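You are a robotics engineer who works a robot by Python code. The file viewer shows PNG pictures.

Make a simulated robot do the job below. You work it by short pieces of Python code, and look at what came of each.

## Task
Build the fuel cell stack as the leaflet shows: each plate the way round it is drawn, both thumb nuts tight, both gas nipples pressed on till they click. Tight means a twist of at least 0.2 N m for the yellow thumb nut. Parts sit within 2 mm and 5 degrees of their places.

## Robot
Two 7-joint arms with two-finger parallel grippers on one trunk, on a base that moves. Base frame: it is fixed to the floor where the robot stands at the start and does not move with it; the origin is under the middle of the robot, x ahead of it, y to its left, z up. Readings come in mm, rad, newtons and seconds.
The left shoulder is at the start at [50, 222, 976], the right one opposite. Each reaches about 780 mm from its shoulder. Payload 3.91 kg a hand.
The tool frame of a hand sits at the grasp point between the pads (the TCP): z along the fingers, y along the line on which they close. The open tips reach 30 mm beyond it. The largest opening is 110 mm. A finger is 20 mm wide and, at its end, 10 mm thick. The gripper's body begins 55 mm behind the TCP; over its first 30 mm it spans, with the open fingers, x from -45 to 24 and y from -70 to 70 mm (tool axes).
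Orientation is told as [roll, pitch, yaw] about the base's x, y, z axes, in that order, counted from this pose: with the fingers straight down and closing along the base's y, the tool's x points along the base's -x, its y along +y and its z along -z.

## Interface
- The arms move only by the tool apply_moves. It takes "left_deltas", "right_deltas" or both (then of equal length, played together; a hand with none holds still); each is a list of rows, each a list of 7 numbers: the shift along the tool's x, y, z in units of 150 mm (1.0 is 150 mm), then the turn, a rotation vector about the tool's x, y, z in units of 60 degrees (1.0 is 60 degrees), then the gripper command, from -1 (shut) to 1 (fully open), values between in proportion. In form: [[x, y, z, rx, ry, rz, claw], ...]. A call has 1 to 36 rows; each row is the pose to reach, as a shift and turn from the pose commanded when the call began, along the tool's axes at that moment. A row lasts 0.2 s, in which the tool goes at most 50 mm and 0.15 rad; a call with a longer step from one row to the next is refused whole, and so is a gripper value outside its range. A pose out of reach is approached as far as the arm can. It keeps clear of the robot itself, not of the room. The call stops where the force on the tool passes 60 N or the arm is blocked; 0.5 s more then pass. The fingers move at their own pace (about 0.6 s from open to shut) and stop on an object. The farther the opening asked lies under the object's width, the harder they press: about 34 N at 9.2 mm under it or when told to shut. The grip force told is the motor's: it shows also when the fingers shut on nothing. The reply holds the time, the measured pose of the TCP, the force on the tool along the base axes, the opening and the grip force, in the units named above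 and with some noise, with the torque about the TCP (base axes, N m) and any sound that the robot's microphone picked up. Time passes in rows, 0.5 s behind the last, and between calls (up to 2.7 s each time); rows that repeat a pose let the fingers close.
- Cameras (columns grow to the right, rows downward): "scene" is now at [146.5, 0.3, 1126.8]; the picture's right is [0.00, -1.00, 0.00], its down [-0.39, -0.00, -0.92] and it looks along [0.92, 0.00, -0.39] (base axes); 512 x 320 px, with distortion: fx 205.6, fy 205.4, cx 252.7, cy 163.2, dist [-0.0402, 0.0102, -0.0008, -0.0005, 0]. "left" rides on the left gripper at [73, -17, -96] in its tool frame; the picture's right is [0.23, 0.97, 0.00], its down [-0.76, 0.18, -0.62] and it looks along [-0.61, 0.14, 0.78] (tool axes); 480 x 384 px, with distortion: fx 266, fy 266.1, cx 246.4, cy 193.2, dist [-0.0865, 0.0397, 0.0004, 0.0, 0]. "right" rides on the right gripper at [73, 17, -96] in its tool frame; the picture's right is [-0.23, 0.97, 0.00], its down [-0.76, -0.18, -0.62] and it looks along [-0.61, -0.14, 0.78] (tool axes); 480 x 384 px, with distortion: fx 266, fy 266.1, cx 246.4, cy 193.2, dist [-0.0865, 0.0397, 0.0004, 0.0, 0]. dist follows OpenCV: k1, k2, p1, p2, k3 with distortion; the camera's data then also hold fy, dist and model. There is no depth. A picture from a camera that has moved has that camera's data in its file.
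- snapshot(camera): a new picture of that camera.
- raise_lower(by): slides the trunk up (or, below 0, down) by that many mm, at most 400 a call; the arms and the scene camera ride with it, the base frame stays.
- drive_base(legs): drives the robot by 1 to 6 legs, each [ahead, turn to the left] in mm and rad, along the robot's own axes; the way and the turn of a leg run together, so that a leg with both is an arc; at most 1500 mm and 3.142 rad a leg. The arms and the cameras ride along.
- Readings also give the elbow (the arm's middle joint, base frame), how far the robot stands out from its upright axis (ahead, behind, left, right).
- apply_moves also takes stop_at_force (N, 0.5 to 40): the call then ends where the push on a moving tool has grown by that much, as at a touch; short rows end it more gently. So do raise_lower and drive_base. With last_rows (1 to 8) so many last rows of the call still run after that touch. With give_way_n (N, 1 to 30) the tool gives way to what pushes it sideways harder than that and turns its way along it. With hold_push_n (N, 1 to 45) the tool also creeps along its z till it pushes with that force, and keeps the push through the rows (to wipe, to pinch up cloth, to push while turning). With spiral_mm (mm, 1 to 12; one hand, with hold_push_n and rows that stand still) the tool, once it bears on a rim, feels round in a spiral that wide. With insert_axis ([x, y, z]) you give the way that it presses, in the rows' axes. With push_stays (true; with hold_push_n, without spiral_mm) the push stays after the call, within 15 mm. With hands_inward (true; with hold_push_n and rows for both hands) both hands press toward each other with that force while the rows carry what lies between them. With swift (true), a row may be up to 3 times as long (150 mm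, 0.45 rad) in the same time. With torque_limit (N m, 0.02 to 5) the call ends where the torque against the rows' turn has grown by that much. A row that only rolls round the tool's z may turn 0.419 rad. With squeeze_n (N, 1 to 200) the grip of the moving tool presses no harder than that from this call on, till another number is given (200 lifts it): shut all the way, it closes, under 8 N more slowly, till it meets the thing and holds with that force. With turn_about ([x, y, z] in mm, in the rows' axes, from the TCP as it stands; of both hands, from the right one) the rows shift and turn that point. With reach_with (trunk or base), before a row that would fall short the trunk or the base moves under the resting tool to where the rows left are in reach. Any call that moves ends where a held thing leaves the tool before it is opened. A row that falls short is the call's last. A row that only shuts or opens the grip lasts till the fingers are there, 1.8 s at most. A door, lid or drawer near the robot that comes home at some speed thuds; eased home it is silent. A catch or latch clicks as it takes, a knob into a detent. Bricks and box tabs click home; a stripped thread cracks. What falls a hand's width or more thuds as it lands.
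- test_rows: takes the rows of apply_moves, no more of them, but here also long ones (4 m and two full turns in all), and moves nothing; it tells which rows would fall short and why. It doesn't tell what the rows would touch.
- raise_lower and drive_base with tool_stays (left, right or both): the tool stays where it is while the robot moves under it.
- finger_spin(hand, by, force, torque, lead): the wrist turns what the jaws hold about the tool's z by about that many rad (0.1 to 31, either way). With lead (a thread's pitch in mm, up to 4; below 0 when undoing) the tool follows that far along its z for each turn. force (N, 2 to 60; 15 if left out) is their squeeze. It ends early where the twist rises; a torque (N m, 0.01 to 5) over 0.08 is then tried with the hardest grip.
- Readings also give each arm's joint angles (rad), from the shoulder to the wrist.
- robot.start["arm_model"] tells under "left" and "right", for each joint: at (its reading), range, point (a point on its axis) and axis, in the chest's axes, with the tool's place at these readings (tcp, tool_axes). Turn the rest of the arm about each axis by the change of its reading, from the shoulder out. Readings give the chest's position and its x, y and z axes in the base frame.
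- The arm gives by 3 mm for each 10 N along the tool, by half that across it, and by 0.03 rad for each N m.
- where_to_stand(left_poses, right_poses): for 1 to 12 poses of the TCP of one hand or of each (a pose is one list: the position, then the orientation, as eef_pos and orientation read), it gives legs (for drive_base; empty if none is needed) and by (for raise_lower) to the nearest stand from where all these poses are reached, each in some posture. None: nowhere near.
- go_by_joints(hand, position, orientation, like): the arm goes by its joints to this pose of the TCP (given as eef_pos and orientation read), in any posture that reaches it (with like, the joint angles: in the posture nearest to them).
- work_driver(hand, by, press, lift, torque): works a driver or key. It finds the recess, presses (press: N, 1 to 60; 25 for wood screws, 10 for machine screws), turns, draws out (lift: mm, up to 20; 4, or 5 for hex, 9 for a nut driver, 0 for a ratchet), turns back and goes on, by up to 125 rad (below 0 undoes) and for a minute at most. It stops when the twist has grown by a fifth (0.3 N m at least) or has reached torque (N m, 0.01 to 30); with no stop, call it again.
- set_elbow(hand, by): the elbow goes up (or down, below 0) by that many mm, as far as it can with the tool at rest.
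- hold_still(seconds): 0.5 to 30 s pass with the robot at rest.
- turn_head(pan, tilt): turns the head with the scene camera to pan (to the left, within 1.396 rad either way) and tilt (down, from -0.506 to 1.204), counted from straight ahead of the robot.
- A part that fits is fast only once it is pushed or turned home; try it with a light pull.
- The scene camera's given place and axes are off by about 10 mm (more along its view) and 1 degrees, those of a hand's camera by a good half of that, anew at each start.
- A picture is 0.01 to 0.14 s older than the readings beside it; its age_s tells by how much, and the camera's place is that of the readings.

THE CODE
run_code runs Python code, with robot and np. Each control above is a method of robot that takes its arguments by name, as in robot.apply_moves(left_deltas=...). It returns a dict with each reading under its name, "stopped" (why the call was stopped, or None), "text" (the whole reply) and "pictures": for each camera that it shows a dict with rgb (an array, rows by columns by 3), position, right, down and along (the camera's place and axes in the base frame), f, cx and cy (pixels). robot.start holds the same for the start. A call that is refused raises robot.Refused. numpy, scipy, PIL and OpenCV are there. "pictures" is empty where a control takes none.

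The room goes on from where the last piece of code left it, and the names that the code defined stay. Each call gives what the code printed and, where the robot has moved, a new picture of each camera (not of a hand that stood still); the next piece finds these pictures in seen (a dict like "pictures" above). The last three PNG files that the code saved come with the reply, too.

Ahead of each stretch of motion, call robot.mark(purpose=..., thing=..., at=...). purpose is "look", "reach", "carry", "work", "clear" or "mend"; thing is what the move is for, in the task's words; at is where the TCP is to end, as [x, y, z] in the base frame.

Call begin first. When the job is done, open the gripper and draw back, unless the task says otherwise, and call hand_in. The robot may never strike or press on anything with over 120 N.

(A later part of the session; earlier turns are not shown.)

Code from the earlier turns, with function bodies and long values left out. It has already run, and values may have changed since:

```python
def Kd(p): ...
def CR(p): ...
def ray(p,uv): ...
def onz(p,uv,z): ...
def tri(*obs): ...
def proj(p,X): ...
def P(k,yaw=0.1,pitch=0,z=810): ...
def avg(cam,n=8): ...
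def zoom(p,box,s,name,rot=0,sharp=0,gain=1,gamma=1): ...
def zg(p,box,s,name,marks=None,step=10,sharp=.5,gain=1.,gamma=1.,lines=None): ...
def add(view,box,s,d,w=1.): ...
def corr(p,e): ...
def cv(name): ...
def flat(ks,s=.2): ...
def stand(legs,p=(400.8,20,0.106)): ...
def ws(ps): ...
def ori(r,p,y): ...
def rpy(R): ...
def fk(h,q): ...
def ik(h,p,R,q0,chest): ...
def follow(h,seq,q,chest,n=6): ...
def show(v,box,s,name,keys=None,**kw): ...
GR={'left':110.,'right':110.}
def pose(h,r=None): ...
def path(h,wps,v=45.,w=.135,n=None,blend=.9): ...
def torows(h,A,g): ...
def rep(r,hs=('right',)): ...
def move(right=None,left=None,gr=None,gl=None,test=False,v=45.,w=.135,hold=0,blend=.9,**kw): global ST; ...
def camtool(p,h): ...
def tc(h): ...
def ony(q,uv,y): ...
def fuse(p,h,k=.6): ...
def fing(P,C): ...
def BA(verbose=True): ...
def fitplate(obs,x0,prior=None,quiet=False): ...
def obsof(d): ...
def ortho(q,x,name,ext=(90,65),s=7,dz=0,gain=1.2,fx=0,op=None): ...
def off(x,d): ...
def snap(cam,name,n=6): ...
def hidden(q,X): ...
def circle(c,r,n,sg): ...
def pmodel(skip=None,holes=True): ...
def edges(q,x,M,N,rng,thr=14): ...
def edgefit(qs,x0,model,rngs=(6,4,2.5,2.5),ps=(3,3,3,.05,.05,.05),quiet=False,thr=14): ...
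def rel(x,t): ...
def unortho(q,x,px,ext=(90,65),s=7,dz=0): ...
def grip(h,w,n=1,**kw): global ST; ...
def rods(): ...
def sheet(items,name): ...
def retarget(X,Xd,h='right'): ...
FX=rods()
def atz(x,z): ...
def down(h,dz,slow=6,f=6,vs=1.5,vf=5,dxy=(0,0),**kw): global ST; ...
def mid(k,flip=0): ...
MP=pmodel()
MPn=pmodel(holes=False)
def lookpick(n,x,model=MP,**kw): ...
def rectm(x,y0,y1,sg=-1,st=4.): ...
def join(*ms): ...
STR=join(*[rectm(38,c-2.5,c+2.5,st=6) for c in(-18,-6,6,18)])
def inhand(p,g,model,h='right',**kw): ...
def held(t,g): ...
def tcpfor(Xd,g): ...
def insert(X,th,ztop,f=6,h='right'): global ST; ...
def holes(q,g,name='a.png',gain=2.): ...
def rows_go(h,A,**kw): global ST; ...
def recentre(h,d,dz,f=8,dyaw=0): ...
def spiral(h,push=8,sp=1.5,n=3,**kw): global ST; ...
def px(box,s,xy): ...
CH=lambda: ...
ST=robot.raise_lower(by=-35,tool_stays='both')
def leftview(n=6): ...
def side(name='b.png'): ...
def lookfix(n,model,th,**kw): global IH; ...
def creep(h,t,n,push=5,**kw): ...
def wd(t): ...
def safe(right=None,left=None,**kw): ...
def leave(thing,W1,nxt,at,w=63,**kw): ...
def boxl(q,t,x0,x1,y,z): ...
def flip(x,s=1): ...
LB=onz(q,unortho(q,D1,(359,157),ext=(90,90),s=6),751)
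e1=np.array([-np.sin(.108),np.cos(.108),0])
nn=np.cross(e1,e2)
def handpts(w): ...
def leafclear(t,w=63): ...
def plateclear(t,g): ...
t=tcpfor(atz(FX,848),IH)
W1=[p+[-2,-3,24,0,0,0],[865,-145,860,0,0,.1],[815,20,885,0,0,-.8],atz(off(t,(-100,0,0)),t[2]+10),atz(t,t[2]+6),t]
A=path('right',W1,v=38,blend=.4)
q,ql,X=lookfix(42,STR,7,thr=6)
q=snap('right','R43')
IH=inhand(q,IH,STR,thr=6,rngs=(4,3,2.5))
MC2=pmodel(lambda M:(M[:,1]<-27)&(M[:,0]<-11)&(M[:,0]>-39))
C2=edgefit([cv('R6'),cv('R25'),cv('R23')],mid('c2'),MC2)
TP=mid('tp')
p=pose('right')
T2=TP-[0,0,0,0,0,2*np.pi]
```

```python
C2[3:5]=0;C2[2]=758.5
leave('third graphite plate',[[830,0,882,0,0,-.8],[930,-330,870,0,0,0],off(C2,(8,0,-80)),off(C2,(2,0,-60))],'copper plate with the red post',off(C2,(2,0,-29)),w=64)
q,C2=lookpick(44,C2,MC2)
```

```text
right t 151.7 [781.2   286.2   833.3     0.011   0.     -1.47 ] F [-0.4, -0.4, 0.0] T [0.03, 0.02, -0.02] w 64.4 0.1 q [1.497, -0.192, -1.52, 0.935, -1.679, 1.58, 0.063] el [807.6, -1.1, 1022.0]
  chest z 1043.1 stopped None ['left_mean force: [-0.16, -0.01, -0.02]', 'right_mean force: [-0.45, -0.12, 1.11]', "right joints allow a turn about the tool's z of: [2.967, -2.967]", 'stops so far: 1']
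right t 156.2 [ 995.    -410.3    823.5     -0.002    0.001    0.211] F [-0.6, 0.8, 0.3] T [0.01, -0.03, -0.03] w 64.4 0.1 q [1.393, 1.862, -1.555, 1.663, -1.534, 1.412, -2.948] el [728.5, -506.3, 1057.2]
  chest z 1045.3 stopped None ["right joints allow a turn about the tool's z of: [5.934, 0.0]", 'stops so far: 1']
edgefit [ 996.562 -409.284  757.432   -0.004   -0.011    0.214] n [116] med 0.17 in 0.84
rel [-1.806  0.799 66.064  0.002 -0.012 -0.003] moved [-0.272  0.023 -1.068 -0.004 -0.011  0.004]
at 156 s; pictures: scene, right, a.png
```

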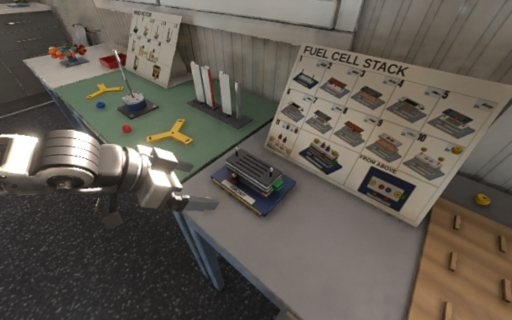

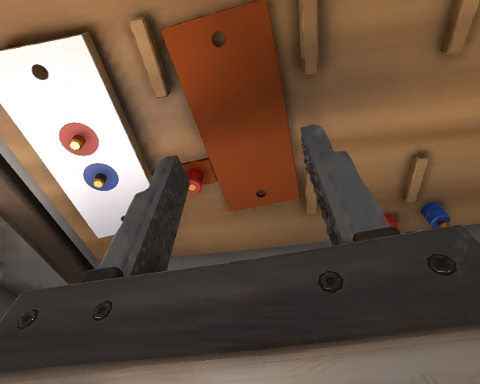

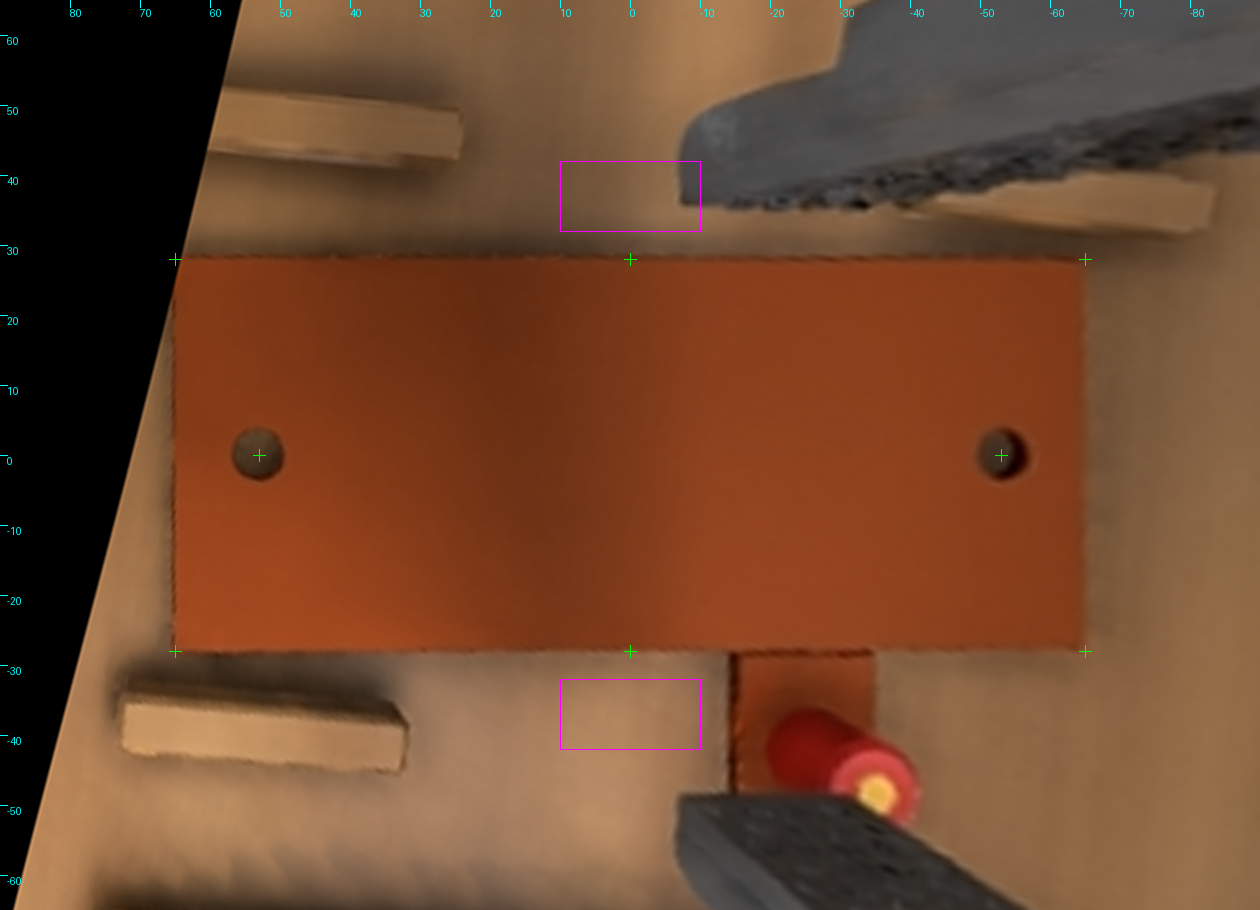

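```python
C2[3:5]=0
p=pose('right');A=[off(C2,(1.5,0,-z)) for z in (62,57,52,47,42,37,34,32,30.5,29,27.5,26)]
print(robot.test_rows(right_deltas=torows('right',np.array(A),64))['text'])
r=rows_go('right',A,stop_at_force=5)
GR['right']=47;p=pose('right');rows_go('right',[off(p,(0,0,.4))]*3)
q=snap('right','R45');IH=inhand(q,rel(C2,pose('right')),MC2);print(IH)
```

```text
every row is in reach
right t 158.8 [ 994.8   -409.4    787.5     -0.002   -0.001    0.211] F [0.2, -1.5, 0.4] T [0.05, 0.0, -0.03] w 64.4 0.0 q [1.346, 1.838, -1.63, 1.651, -1.534, 1.29, -2.939] el [735.8, -501.6, 1059.6]
  chest z 1045.2 stopped stopped in row 11 (right hand): the force on the tool changed by as much as was asked; the commanded pose now lies on the row's line, as far along as the tool got ["right joints allow a turn about the tool's z of: [5.934, 0.0]", 'stops so far: 1', "stopped in row 11 (right hand): the force on the tool changed by as much as was asked; the commanded pose now lies on the row's line, as far along as the tool got"]
right t 159.8 [ 994.7   -409.1    787.6     -0.002   -0.001    0.211] F [0.2, 1.0, 2.5] T [0.07, 0.03, 0.02] w 55.4 28.4 q [1.346, 1.838, -1.632, 1.651, -1.534, 1.288, -2.939] el [735.8, -501.6, 1059.6]
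  chest z 1045.3 stopped None ['left_mean force: [0.1, 0.28, -0.18]', 'right_mean force: [-0.26, 0.53, 2.66]', "right joints allow a turn about the tool's z of: [5.934, 0.0]", 'stops so far: 1']
[-0.768 -0.295 30.283 -0.001  0.     0.003]
at 160 s; pictures: scene, right
```

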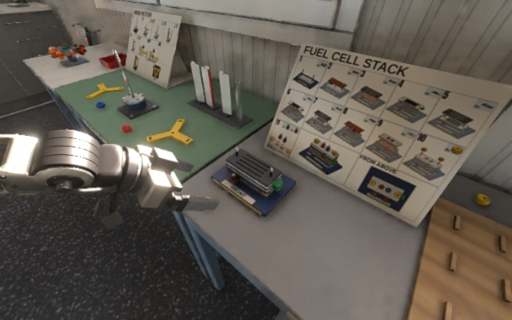

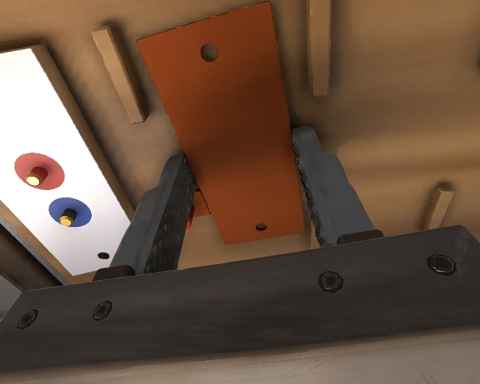

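```python
robot.mark(purpose='carry',thing='copper plate with the red post',at=[784,268,841])
p=pose('right');move([p+[0,0,14,0,0,-.01]],v=10)
q=snap('right','R46');IH2=inhand(q,IH,MC2);print(IH2)
assert abs(IH2[2]-IH[2])<.6 and abs(IH2[3:]-IH[3:]).max()<.02
IH=IH2;t=tcpfor(atz(FX,844),IH);p=pose('right')
safe([p+[-10,8,45,0,0,-.08],[865,-150,878,0,0,-.6],[815,20,885,0,0,-1.1],atz(off(t,(-100,0,0)),t[2]+10),atz(t,t[2]+6),t],v=36,blend=.5)
q,ql,X=lookfix(47,MC2,3)
```

```text
right t 160.7 [ 995.3   -410.     800.7     -0.003    0.002    0.205] F [-0.9, 0.2, -2.3] T [-0.02, -0.02, 0.03] w 55.4 27.8 q [1.351, 1.848, -1.592, 1.66, -1.531, 1.335, -2.932] el [731.3, -502.2, 1056.6]
  chest z 1045.3 stopped None ["right joints allow a turn about the tool's z of: [5.934, 0.0]", 'stops so far: 1']
[-0.4   -0.149 29.684  0.001  0.004  0.003]
right t 165.7 [784.9   267.8   874.1     0.003  -0.001  -1.468] F [0.4, 0.3, -2.3] T [0.01, -0.01, -0.01] w 55.4 27.7 q [1.56, -0.12, -1.471, 1.049, -1.634, 1.655, 0.101] el [819.7, -15.6, 1042.0]
  chest z 1042.5 stopped None ["right joints allow a turn about the tool's z of: [2.967, -2.967]", 'stops so far: 1']
left drift [0.88  0.211]
in hand [-0.444 -0.166 29.773  0.002  0.005  0.004] 
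plate [785.811 268.407 844.455   0.002   0.004  -1.47 ] err [ 1.78   0.748 11.955  0.002  0.004 -0.003]
at 166 s; pictures: scene, right, a.png, b.png
```

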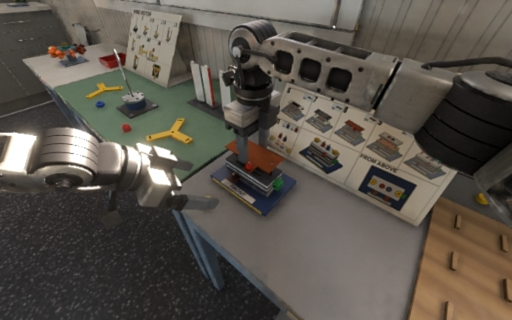

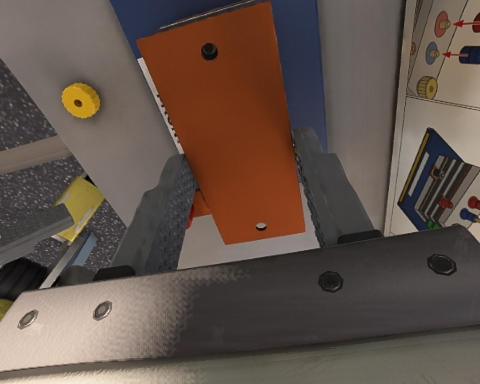

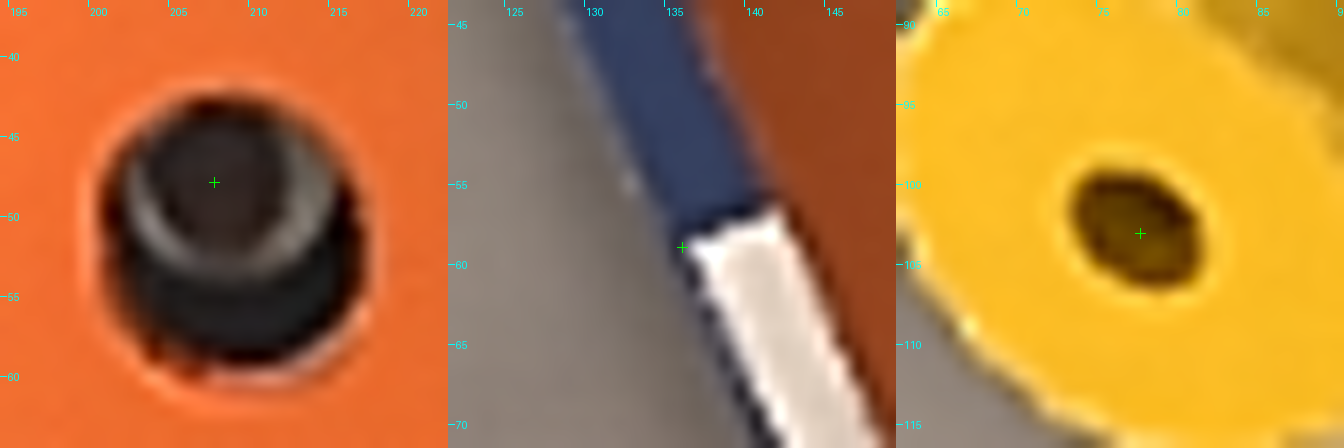

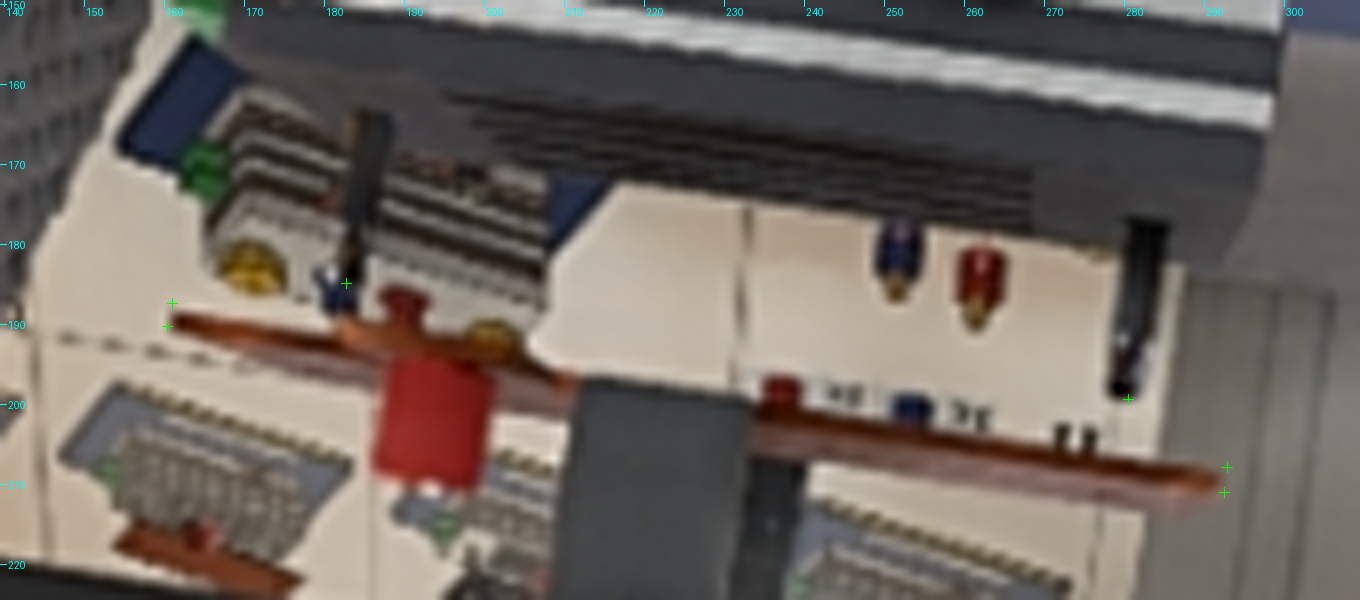

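```python
X[0]-=.15;X[1]-=.25;X[3:5]*=.5
insert(X,3,810.6,f=6)
MC2n=pmodel(lambda M:(M[:,1]<-27)&(M[:,0]<-11)&(M[:,0]>-39),False)
q=snap('right','R48');IH=inhand(q,IH,MC2n,rngs=(4,3,2.5));print(IH,held(pose('right'),IH));side();holes(q,IH,gain=1.3)
```

```text
right t 168.2 [783.9   269.2   856.1     0.003   0.001  -1.466] F [0.0, -0.1, 0.4] T [0.04, 0.01, 0.01] w 55.4 28.5 q [1.532, -0.119, -1.491, 1.058, -1.649, 1.625, 0.106] el [822.0, -17.6, 1032.8]
  chest z 1042.4 stopped stopped in row 10 (right hand): the force on the tool changed by as much as was asked; the commanded pose now lies on the row's line, as far along as the tool got ["right joints allow a turn about the tool's z of: [2.967, -2.967]", 'stops so far: 1', "stopped in row 10 (right hand): the force on the tool changed by as much as was asked; the commanded pose now lies on the row's line, as far along as the tool got"]
aim [783.295 267.362 839.246   0.002  -0.003  -1.465] 14
[-0.417 -0.121 29.702  0.001  0.002  0.003] [783.908 268.812 826.398   0.002   0.003  -1.469]
left drift [0.977 0.544]
at 168 s; pictures: scene, right, b.png, a.png
```

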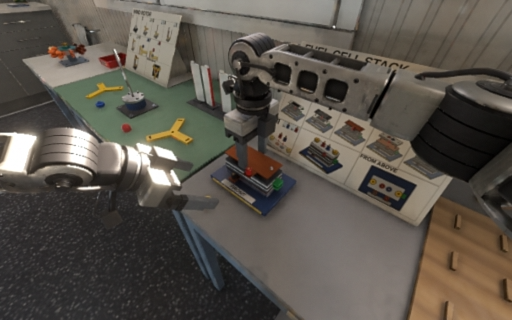

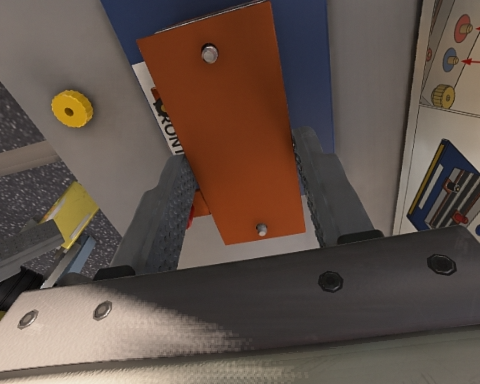

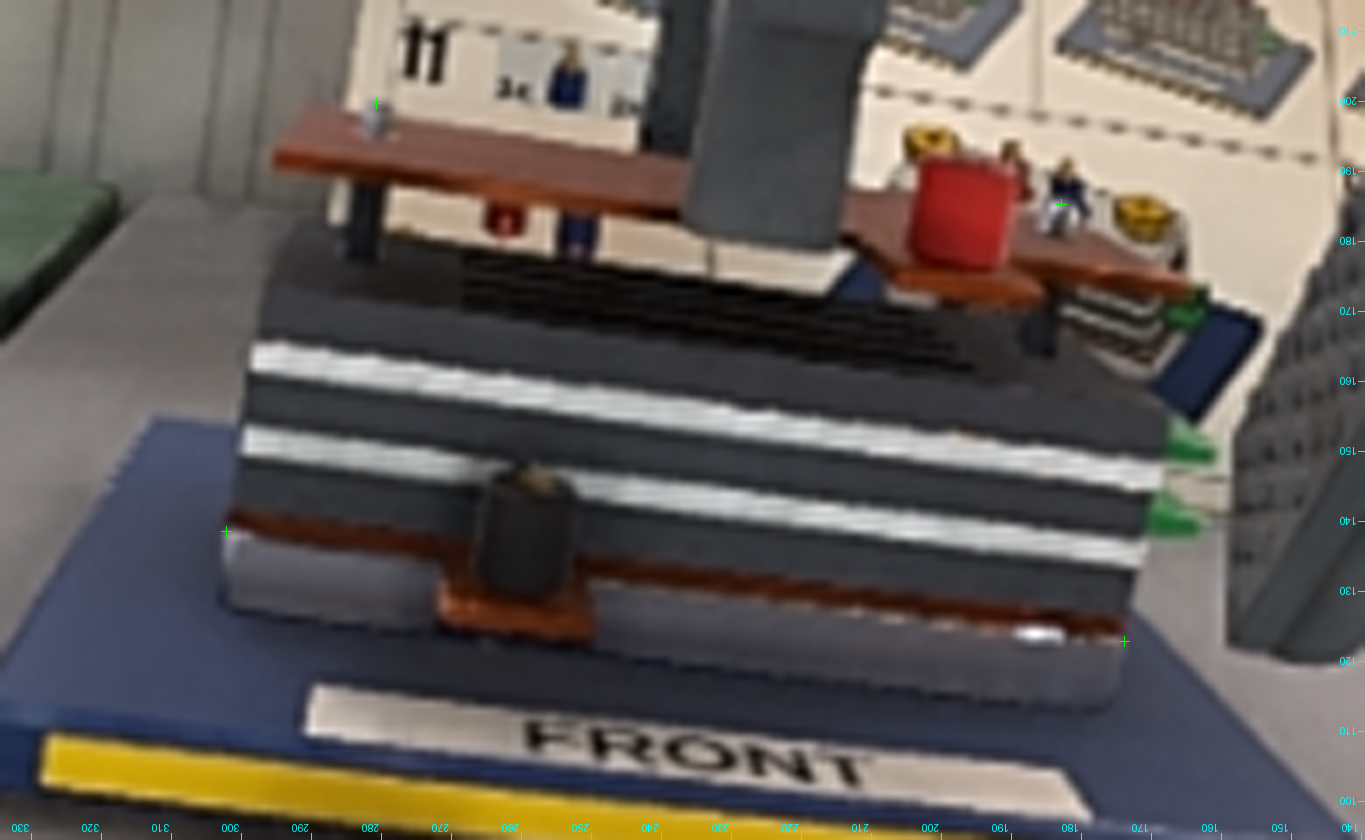

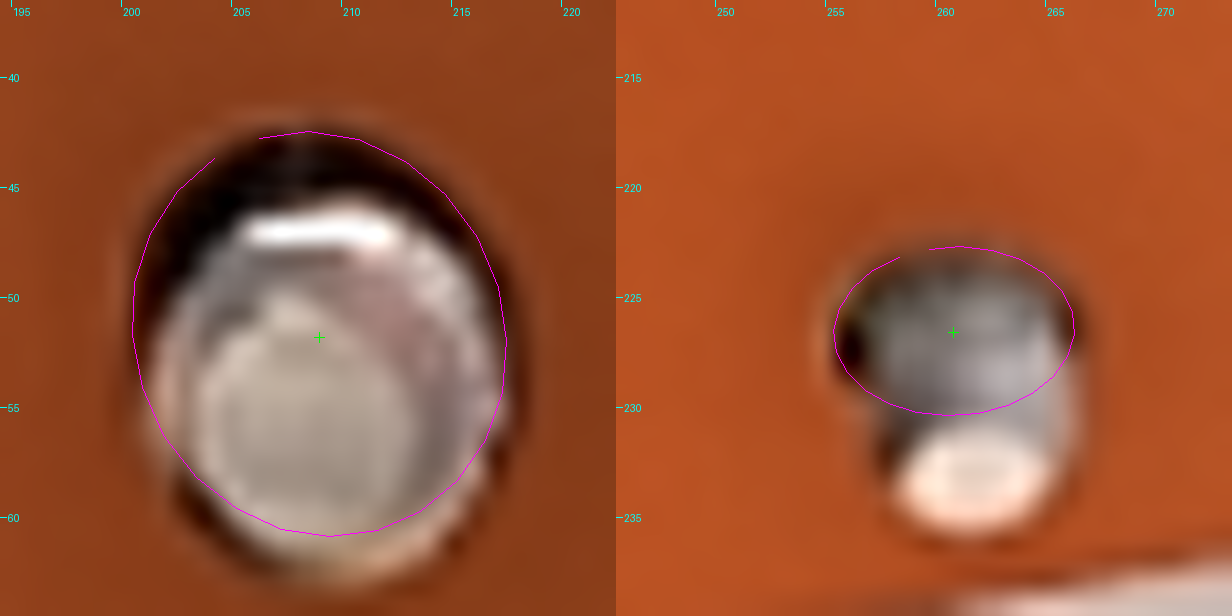

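```python
p=pose('right');creep('right',off(p,(-.7,.2,0)),10)
q=snap('right','R49');IH=inhand(q,IH,MC2n,rngs=(4,3,2.5));print(IH,held(pose('right'),IH));side()
q=cv('R44');TP=fitplate([(q,np.array([39.5,72]),(53,0,0),1),(q,np.array([82,35]),(65,28,0),1),(q,np.array([97,237.5]),(-65,-28,0),1),(cv('R45'),np.array([103,255.5]),(-53,0,0),1),(cv('R45'),np.array([31,49]),(65,28,0),1)],TP)
TP=edgefit([cv('R44'),cv('R45')],TP,MP,rngs=(4,3,2.5));ortho(q,TP,'a.png',op=64)
q0=np.array([1.346, 1.838, -1.63, 1.651, -1.534, 1.29, -2.939])
for name,g,q7 in (('0',off(TP,(0,0,-24)),-2.9),('-2pi',off(TP,(0,0,-24)),2.9),('fix+',np.array([784,268,850,0,0,1.675]),-2.9),('fix-',np.array([784,268,850,0,0,1.675]),2.9)):
  for d in (-.6,0,.6):
    qq=q0.copy() if 'fix' not in name else np.array(ST['right_joint angles']);qq[6]=q7;qq[2]+=d;a,e,el=ik('right',g[:3],ori(*g[3:]),qq,CH());print(name,d,a.round(2),round(e,1),el.round(0))
```

```text
right t 170.6 [783.5   268.3   841.      0.001   0.001  -1.466] F [0.6, 1.1, 2.4] T [-0.07, 0.04, -0.03] w 55.4 27.8 q [1.504, -0.113, -1.508, 1.063, -1.665, 1.599, 0.106] el [823.4, -18.8, 1022.6]
  chest z 1042.6 stopped None ['left_mean force: [0.03, 0.02, -0.11]', 'right_mean force: [0.26, 0.08, -1.53]', "right joints allow a turn about the tool's z of: [2.967, -2.967]", 'stops so far: 1']
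[-0.402 -0.114 29.645 -0.001  0.002  0.003] [783.455 267.921 811.355   0.002   0.003  -1.469]
left drift [1.112 0.07 ]
plate [1005.813 -506.673  772.924   -0.199    0.016    0.109] sd [0.192 0.429 0.571 0.013 0.008 0.005] rms 0.43
edgefit [1005.643 -505.733  773.814   -0.168    0.003    0.12 ] n [88, 50] med 0.09 in 0.98
0 -0.6 [ 1.13  1.87 -1.49  1.49 -1.59  1.26 -2.99] 5.2 [ 728. -501. 1074.]
0 0 [ 1.09  1.88 -1.47  1.49 -1.58  1.25 -2.99] 5.2 [ 729. -501. 1077.]
0 0.6 [ 1.06  1.88 -1.45  1.49 -1.57  1.24 -2.99] 5.2 [ 730. -500. 1079.]
-2pi -0.6 [-0.21  2.13 -0.91  1.47 -0.77  0.72  2.99] 0.3 [ 797. -417. 1182.]
-2pi 0 [-0.21  2.13 -0.91  1.47 -0.77  0.72  2.99] 0.3 [ 797. -417. 1182.]
-2pi 0.6 [-0.21  2.13 -0.91  1.47 -0.77  0.72  2.99] 0.3 [ 797. -417. 1182.]
fix+ -0.6 [ 1.58 -0.09 -1.59  1.11 -1.57  1.55 -2.99] 6.6 [ 829.  -21. 1044.]
fix+ 0 [ 1.57 -0.09 -1.58  1.11 -1.57  1.56 -2.99] 6.6 [ 829.  -21. 1043.]
fix+ 0.6 [ 1.57 -0.09 -1.58  1.11 -1.58  1.56 -2.99] 6.6 [ 829.  -21. 1042.]
fix- -0.6 [ 2.05 -0.32 -2.41  1.07 -0.58  1.1   2.99] 0.2 [ 761.    5. 1157.]
fix- 0 [ 1.12 -0.31 -0.77  1.03 -2.51  2.    2.99] 6.8 [766.   4. 933.]
fix- 0.6 [ 1.12 -0.31 -0.77  1.03 -2.51  2.    2.99] 6.8 [766.   4. 933.]
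at 171 s; pictures: scene, right, b.png, a.png
```

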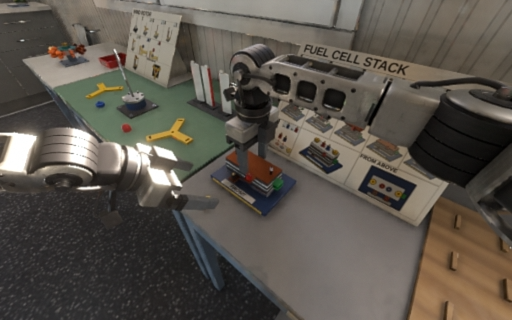

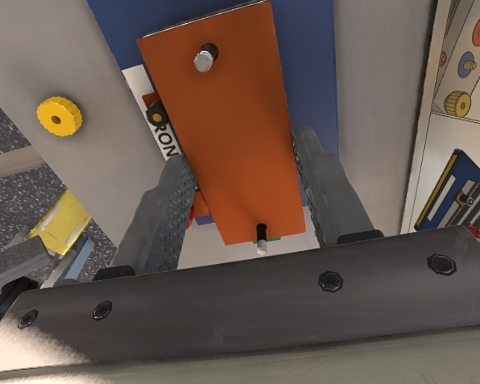

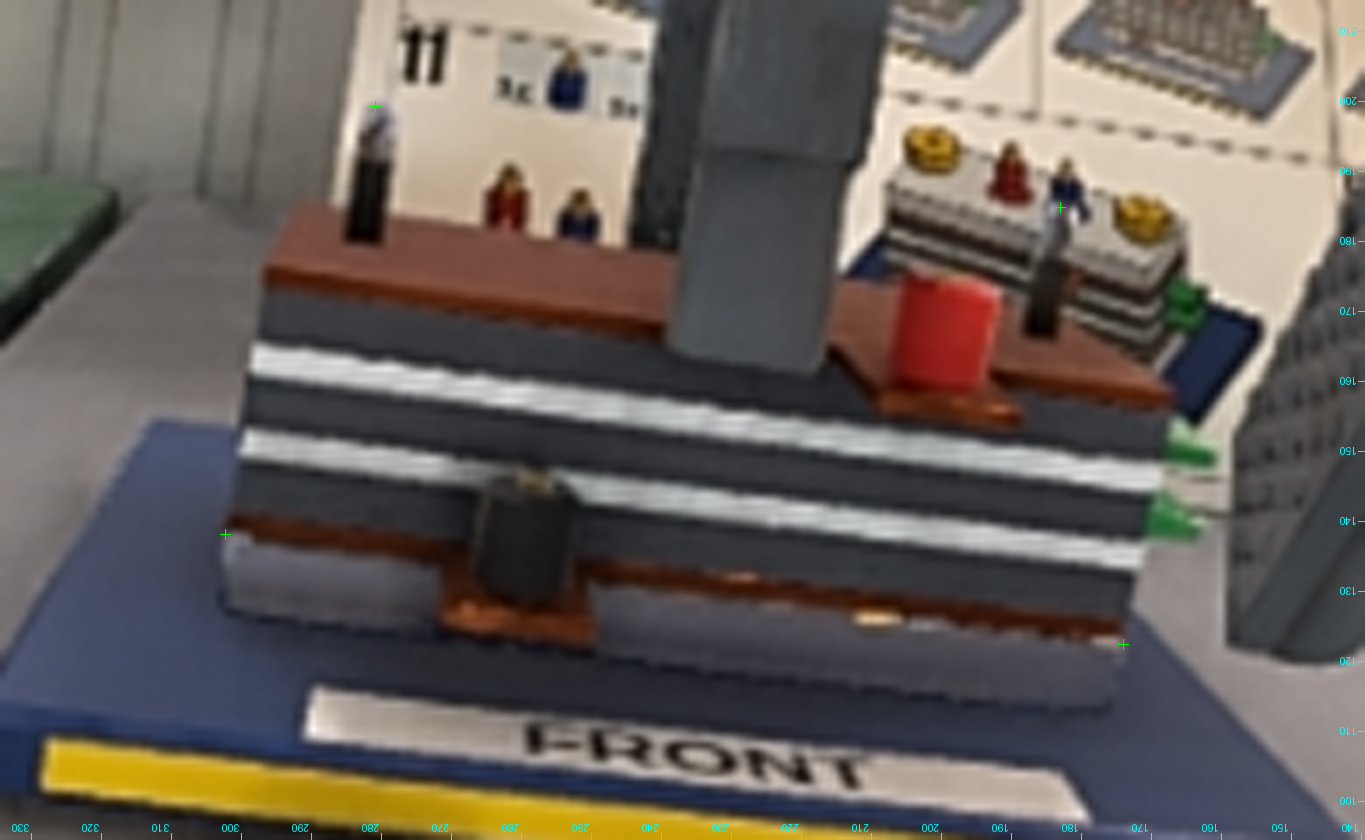

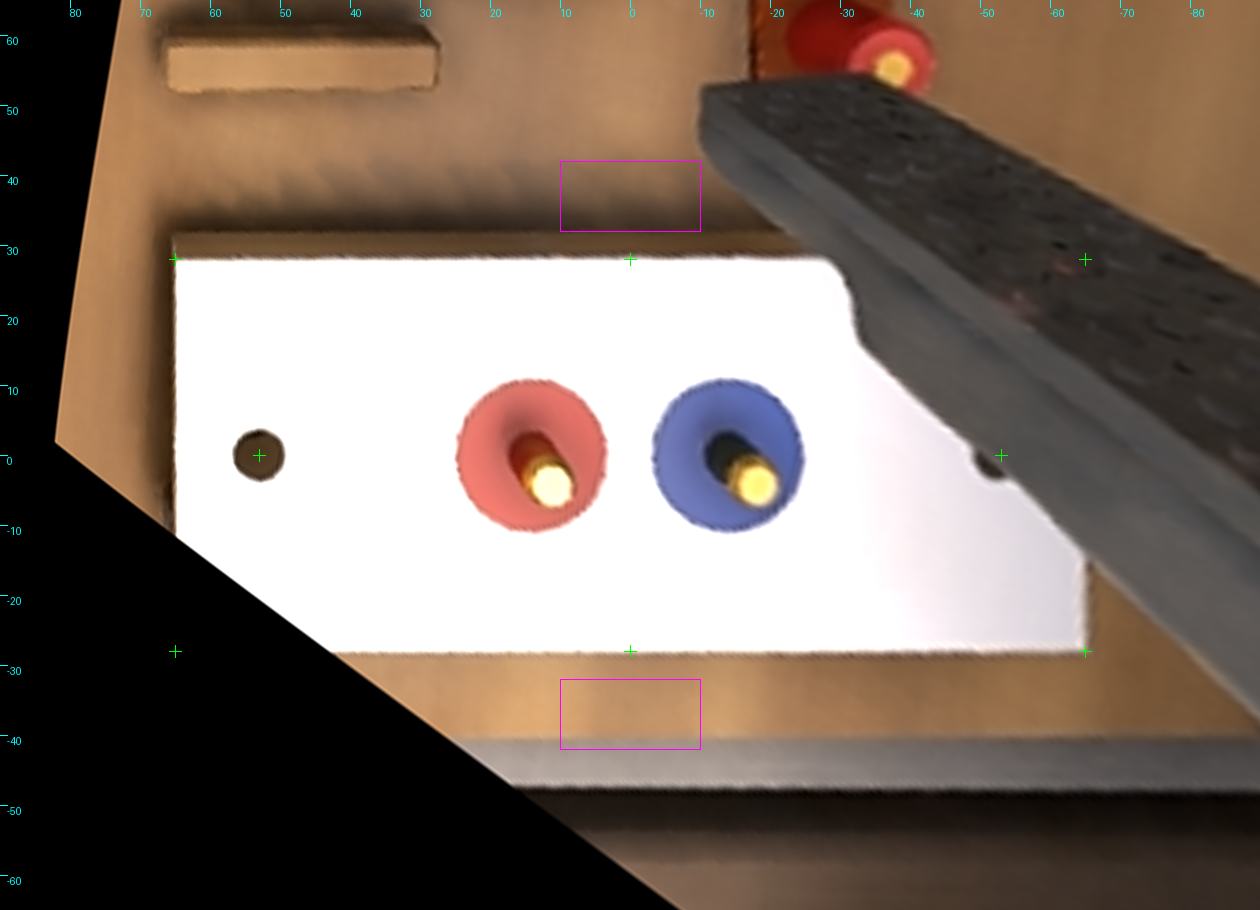

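```python
MT=join(MP,circle((14,0,0),11,36,1),circle((-14,0,0),11,36,1));MTn=join(MPn,circle((14,0,0),11,36,1),circle((-14,0,0),11,36,1))
Tx=TP.copy();Tx[5]-=.055
W1=[[830,0,882,0,0,-.8],[940,-400,875,-.1,0,-.1],off(Tx,(8,0,-75)),off(Tx,(1,0,-52))]
move([atz(pose('right'),882)]+W1+[off(Tx,(0,0,-23))],test=True,blend=.6)
leave('copper plate with the red post',W1,'top end plate',off(Tx,(0,0,-24)),w=66)
q,TP=lookpick(50,TP,MT)
```

```text
21 rows every row is in reach
right t 171.7 [783.4   268.1   841.1     0.001   0.001  -1.466] F [-1.2, 0.4, -0.2] T [0.04, 0.03, 0.03] w 65.5 0.0 q [1.506, -0.113, -1.508, 1.063, -1.663, 1.6, 0.106] el [823.4, -18.8, 1022.6]
  chest z 1042.5 stopped None ['left_mean force: [-0.1, 0.08, 0.06]', 'right_mean force: [-0.18, -0.2, -0.38]', "right joints allow a turn about the tool's z of: [2.967, -2.967]", 'stops so far: 1']
right t 176.5 [1007.4   -497.6    828.7     -0.175    0.       0.066] F [0.1, -0.2, 0.0] T [-0.01, -0.01, -0.01] w 65.5 0.0 q [1.4, 1.876, -1.555, 1.492, -1.682, 1.456, -2.965] el [723.4, -506.6, 1058.3]
  chest z 1041.9 stopped None ["right joints allow a turn about the tool's z of: [5.934, 0.0]", 'stops so far: 1']
edgefit [1006.07  -507.778  772.058   -0.173    0.003    0.116] n [222] med 0.12 in 0.99
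rel [ 1.998 -0.053 57.53  -0.001 -0.006 -0.05 ] moved [ 0.427 -2.045 -1.756 -0.006  0.    -0.004]
at 177 s; pictures: scene, right, a.png
```

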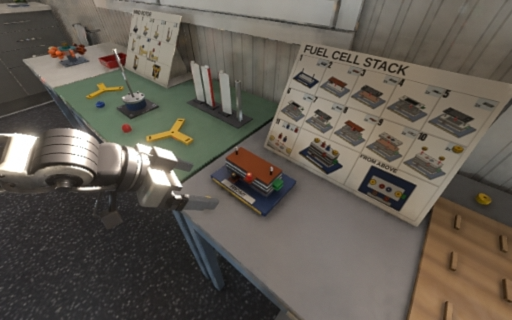

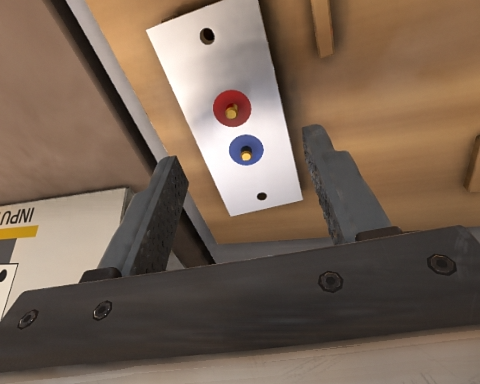

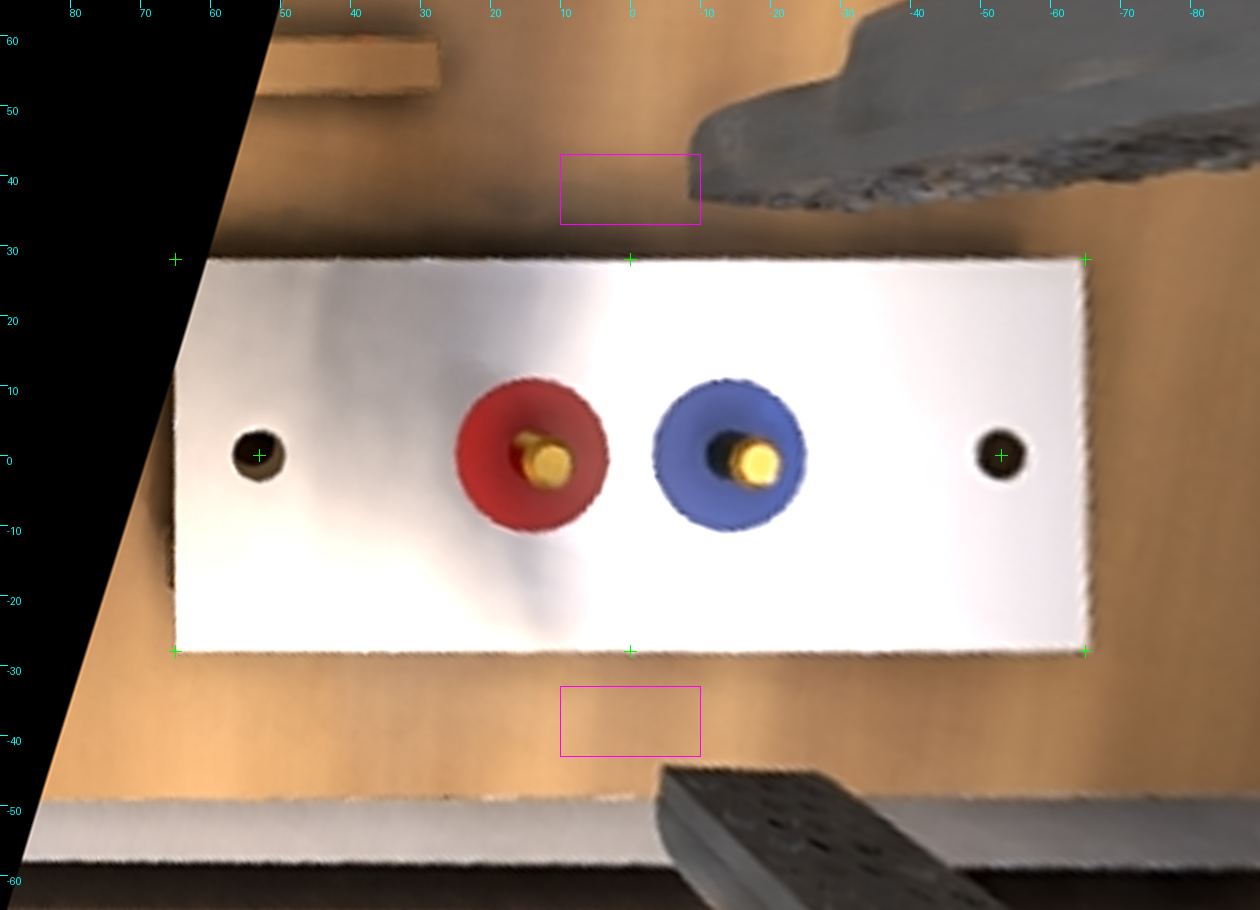

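```python
Tx=TP.copy();Tx[5]-=.052;Tx[3]=-.174;Tx[4]=0
r=safe([off(Tx,(.5,0,-42)),off(Tx,(.5,0,-25))],v=6,blend=.4,stop_at_force=5)
grip('right',47,2)
q=snap('right','R51');g=rel(TP,pose('right'));g[5]=-.02;IH=inhand(q,g,MT,rngs=(9,6,4,2.5));print(IH)
assert IH[2]<28 and 54<ST['right_width']<57.5
robot.mark(purpose='carry',thing='top end plate',at=[784,268,848])
t=tcpfor(atz(FX,853),IH);p=pose('right')
safe([p+[-3,10,50,.03,0,-.08],[865,-150,882,0,0,-.6],[815,20,888,0,0,-1.1],atz(off(t,(-100,0,0)),t[2]+10),atz(t,t[2]+6),t],v=40,blend=.5)
q,ql,X=lookfix(52,MT,12)
```

```text
right t 178.6 [1005.4   -501.8    796.5     -0.175   -0.002    0.066] F [0.4, -0.3, 0.3] T [0.03, 0.01, 0.02] w 65.5 0.1 q [1.365, 1.866, -1.641, 1.475, -1.663, 1.337, -2.96] el [725.7, -502.4, 1057.3]
  chest z 1041.9 stopped None ["right joints allow a turn about the tool's z of: [5.934, 0.0]", 'stops so far: 1']
right t 179.4 [1005.4   -501.8    796.4     -0.175   -0.002    0.066] F [0.2, -0.2, -0.1] T [0.0, 0.02, 0.02] w 55.9 31.8 q [1.365, 1.866, -1.641, 1.475, -1.663, 1.337, -2.96] el [725.7, -502.4, 1057.3]
  chest z 1041.9 stopped None ['left_mean force: [0.11, 0.2, -0.01]', 'right_mean force: [-0.16, 0.05, -0.02]', "right joints allow a turn about the tool's z of: [5.934, 0.0]", 'stops so far: 1']
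[ 0.31  -0.22  24.125 -0.012  0.001 -0.029]
right t 184.5 [782.8   266.9   878.4    -0.015   0.003  -1.497] F [0.3, -0.1, -2.8] T [0.04, -0.03, 0.03] w 55.9 31.2 q [1.581, -0.11, -1.482, 1.061, -1.59, 1.648, 0.134] el [826.1, -18.2, 1047.2]
  chest z 1040.5 stopped None ["right joints allow a turn about the tool's z of: [2.793, -3.142]", 'stops so far: 1']
left drift [0.825 0.195]
in hand [ 0.523 -0.125 23.982 -0.012 -0.003 -0.013] 
plate [782.406 267.962 854.589  -0.003  -0.     -1.483] err [-1.625  0.304 22.089 -0.003 -0.    -0.016]
at 184 s; pictures: scene, right, a.png, b.png
```

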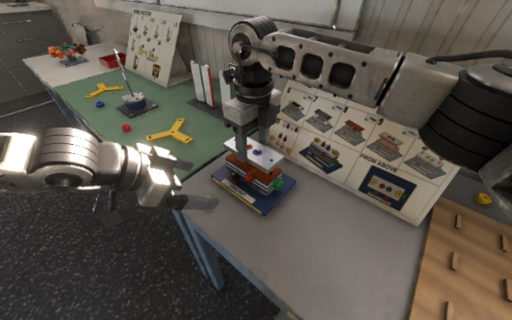

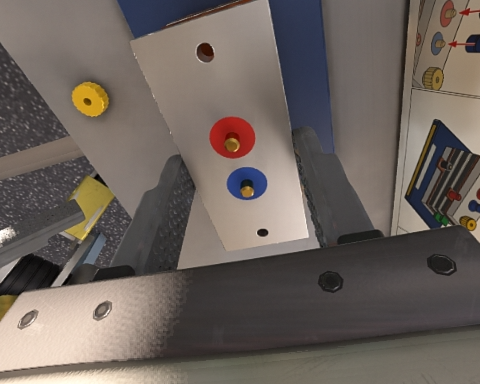

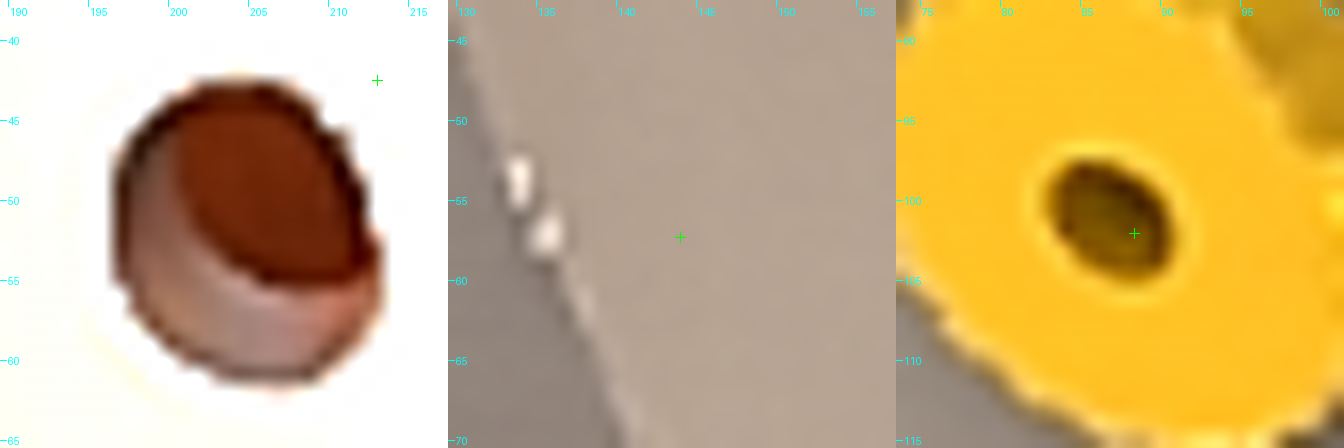

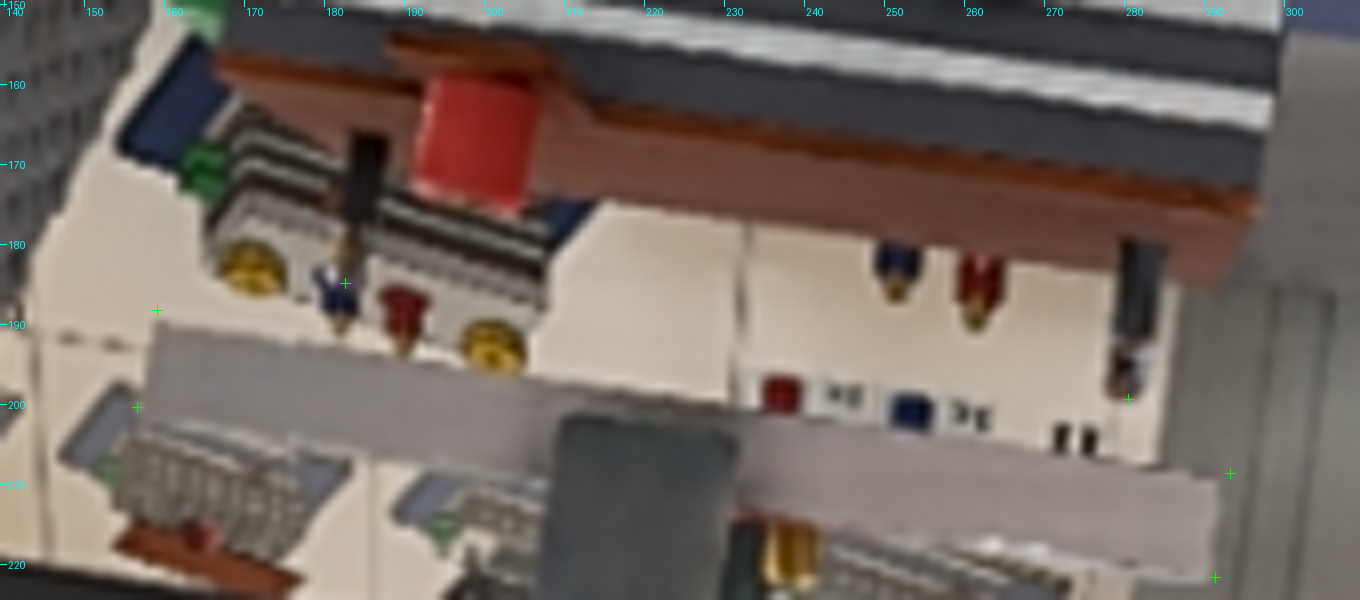

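```python
X[0]+=.55;X[1]-=.1;X[3:5]*=.5;X[5]+=.002
insert(X,12,822.8,f=6)
q=snap('right','R53');IH=inhand(q,IH,MTn,rngs=(4,3,2.5));print(IH,held(pose('right'),IH));side();holes(q,IH,gain=1.2)
```

```text
right t 187.0 [784.6   267.1   860.9    -0.018   0.005  -1.486] F [-0.2, -0.3, -1.6] T [0.01, 0.01, 0.01] w 55.9 31.1 q [1.55, -0.105, -1.503, 1.063, -1.606, 1.616, 0.119] el [827.7, -20.2, 1035.6]
  chest z 1040.4 stopped stopped in row 10 (right hand): the force on the tool changed by as much as was asked; the commanded pose now lies on the row's line, as far along as the tool got ["right joints allow a turn about the tool's z of: [2.793, -2.967]", 'stops so far: 1', "stopped in row 10 (right hand): the force on the tool changed by as much as was asked; the commanded pose now lies on the row's line, as far along as the tool got"]
aim [783.859 266.687 845.61   -0.014   0.003  -1.483] 13
[ 0.519 -0.133 23.933 -0.008  0.002 -0.011] [783.984 267.688 836.976  -0.01    0.008  -1.475]
left drift [0.967 0.428]
at 187 s; pictures: scene, right, b.png, a.png
```

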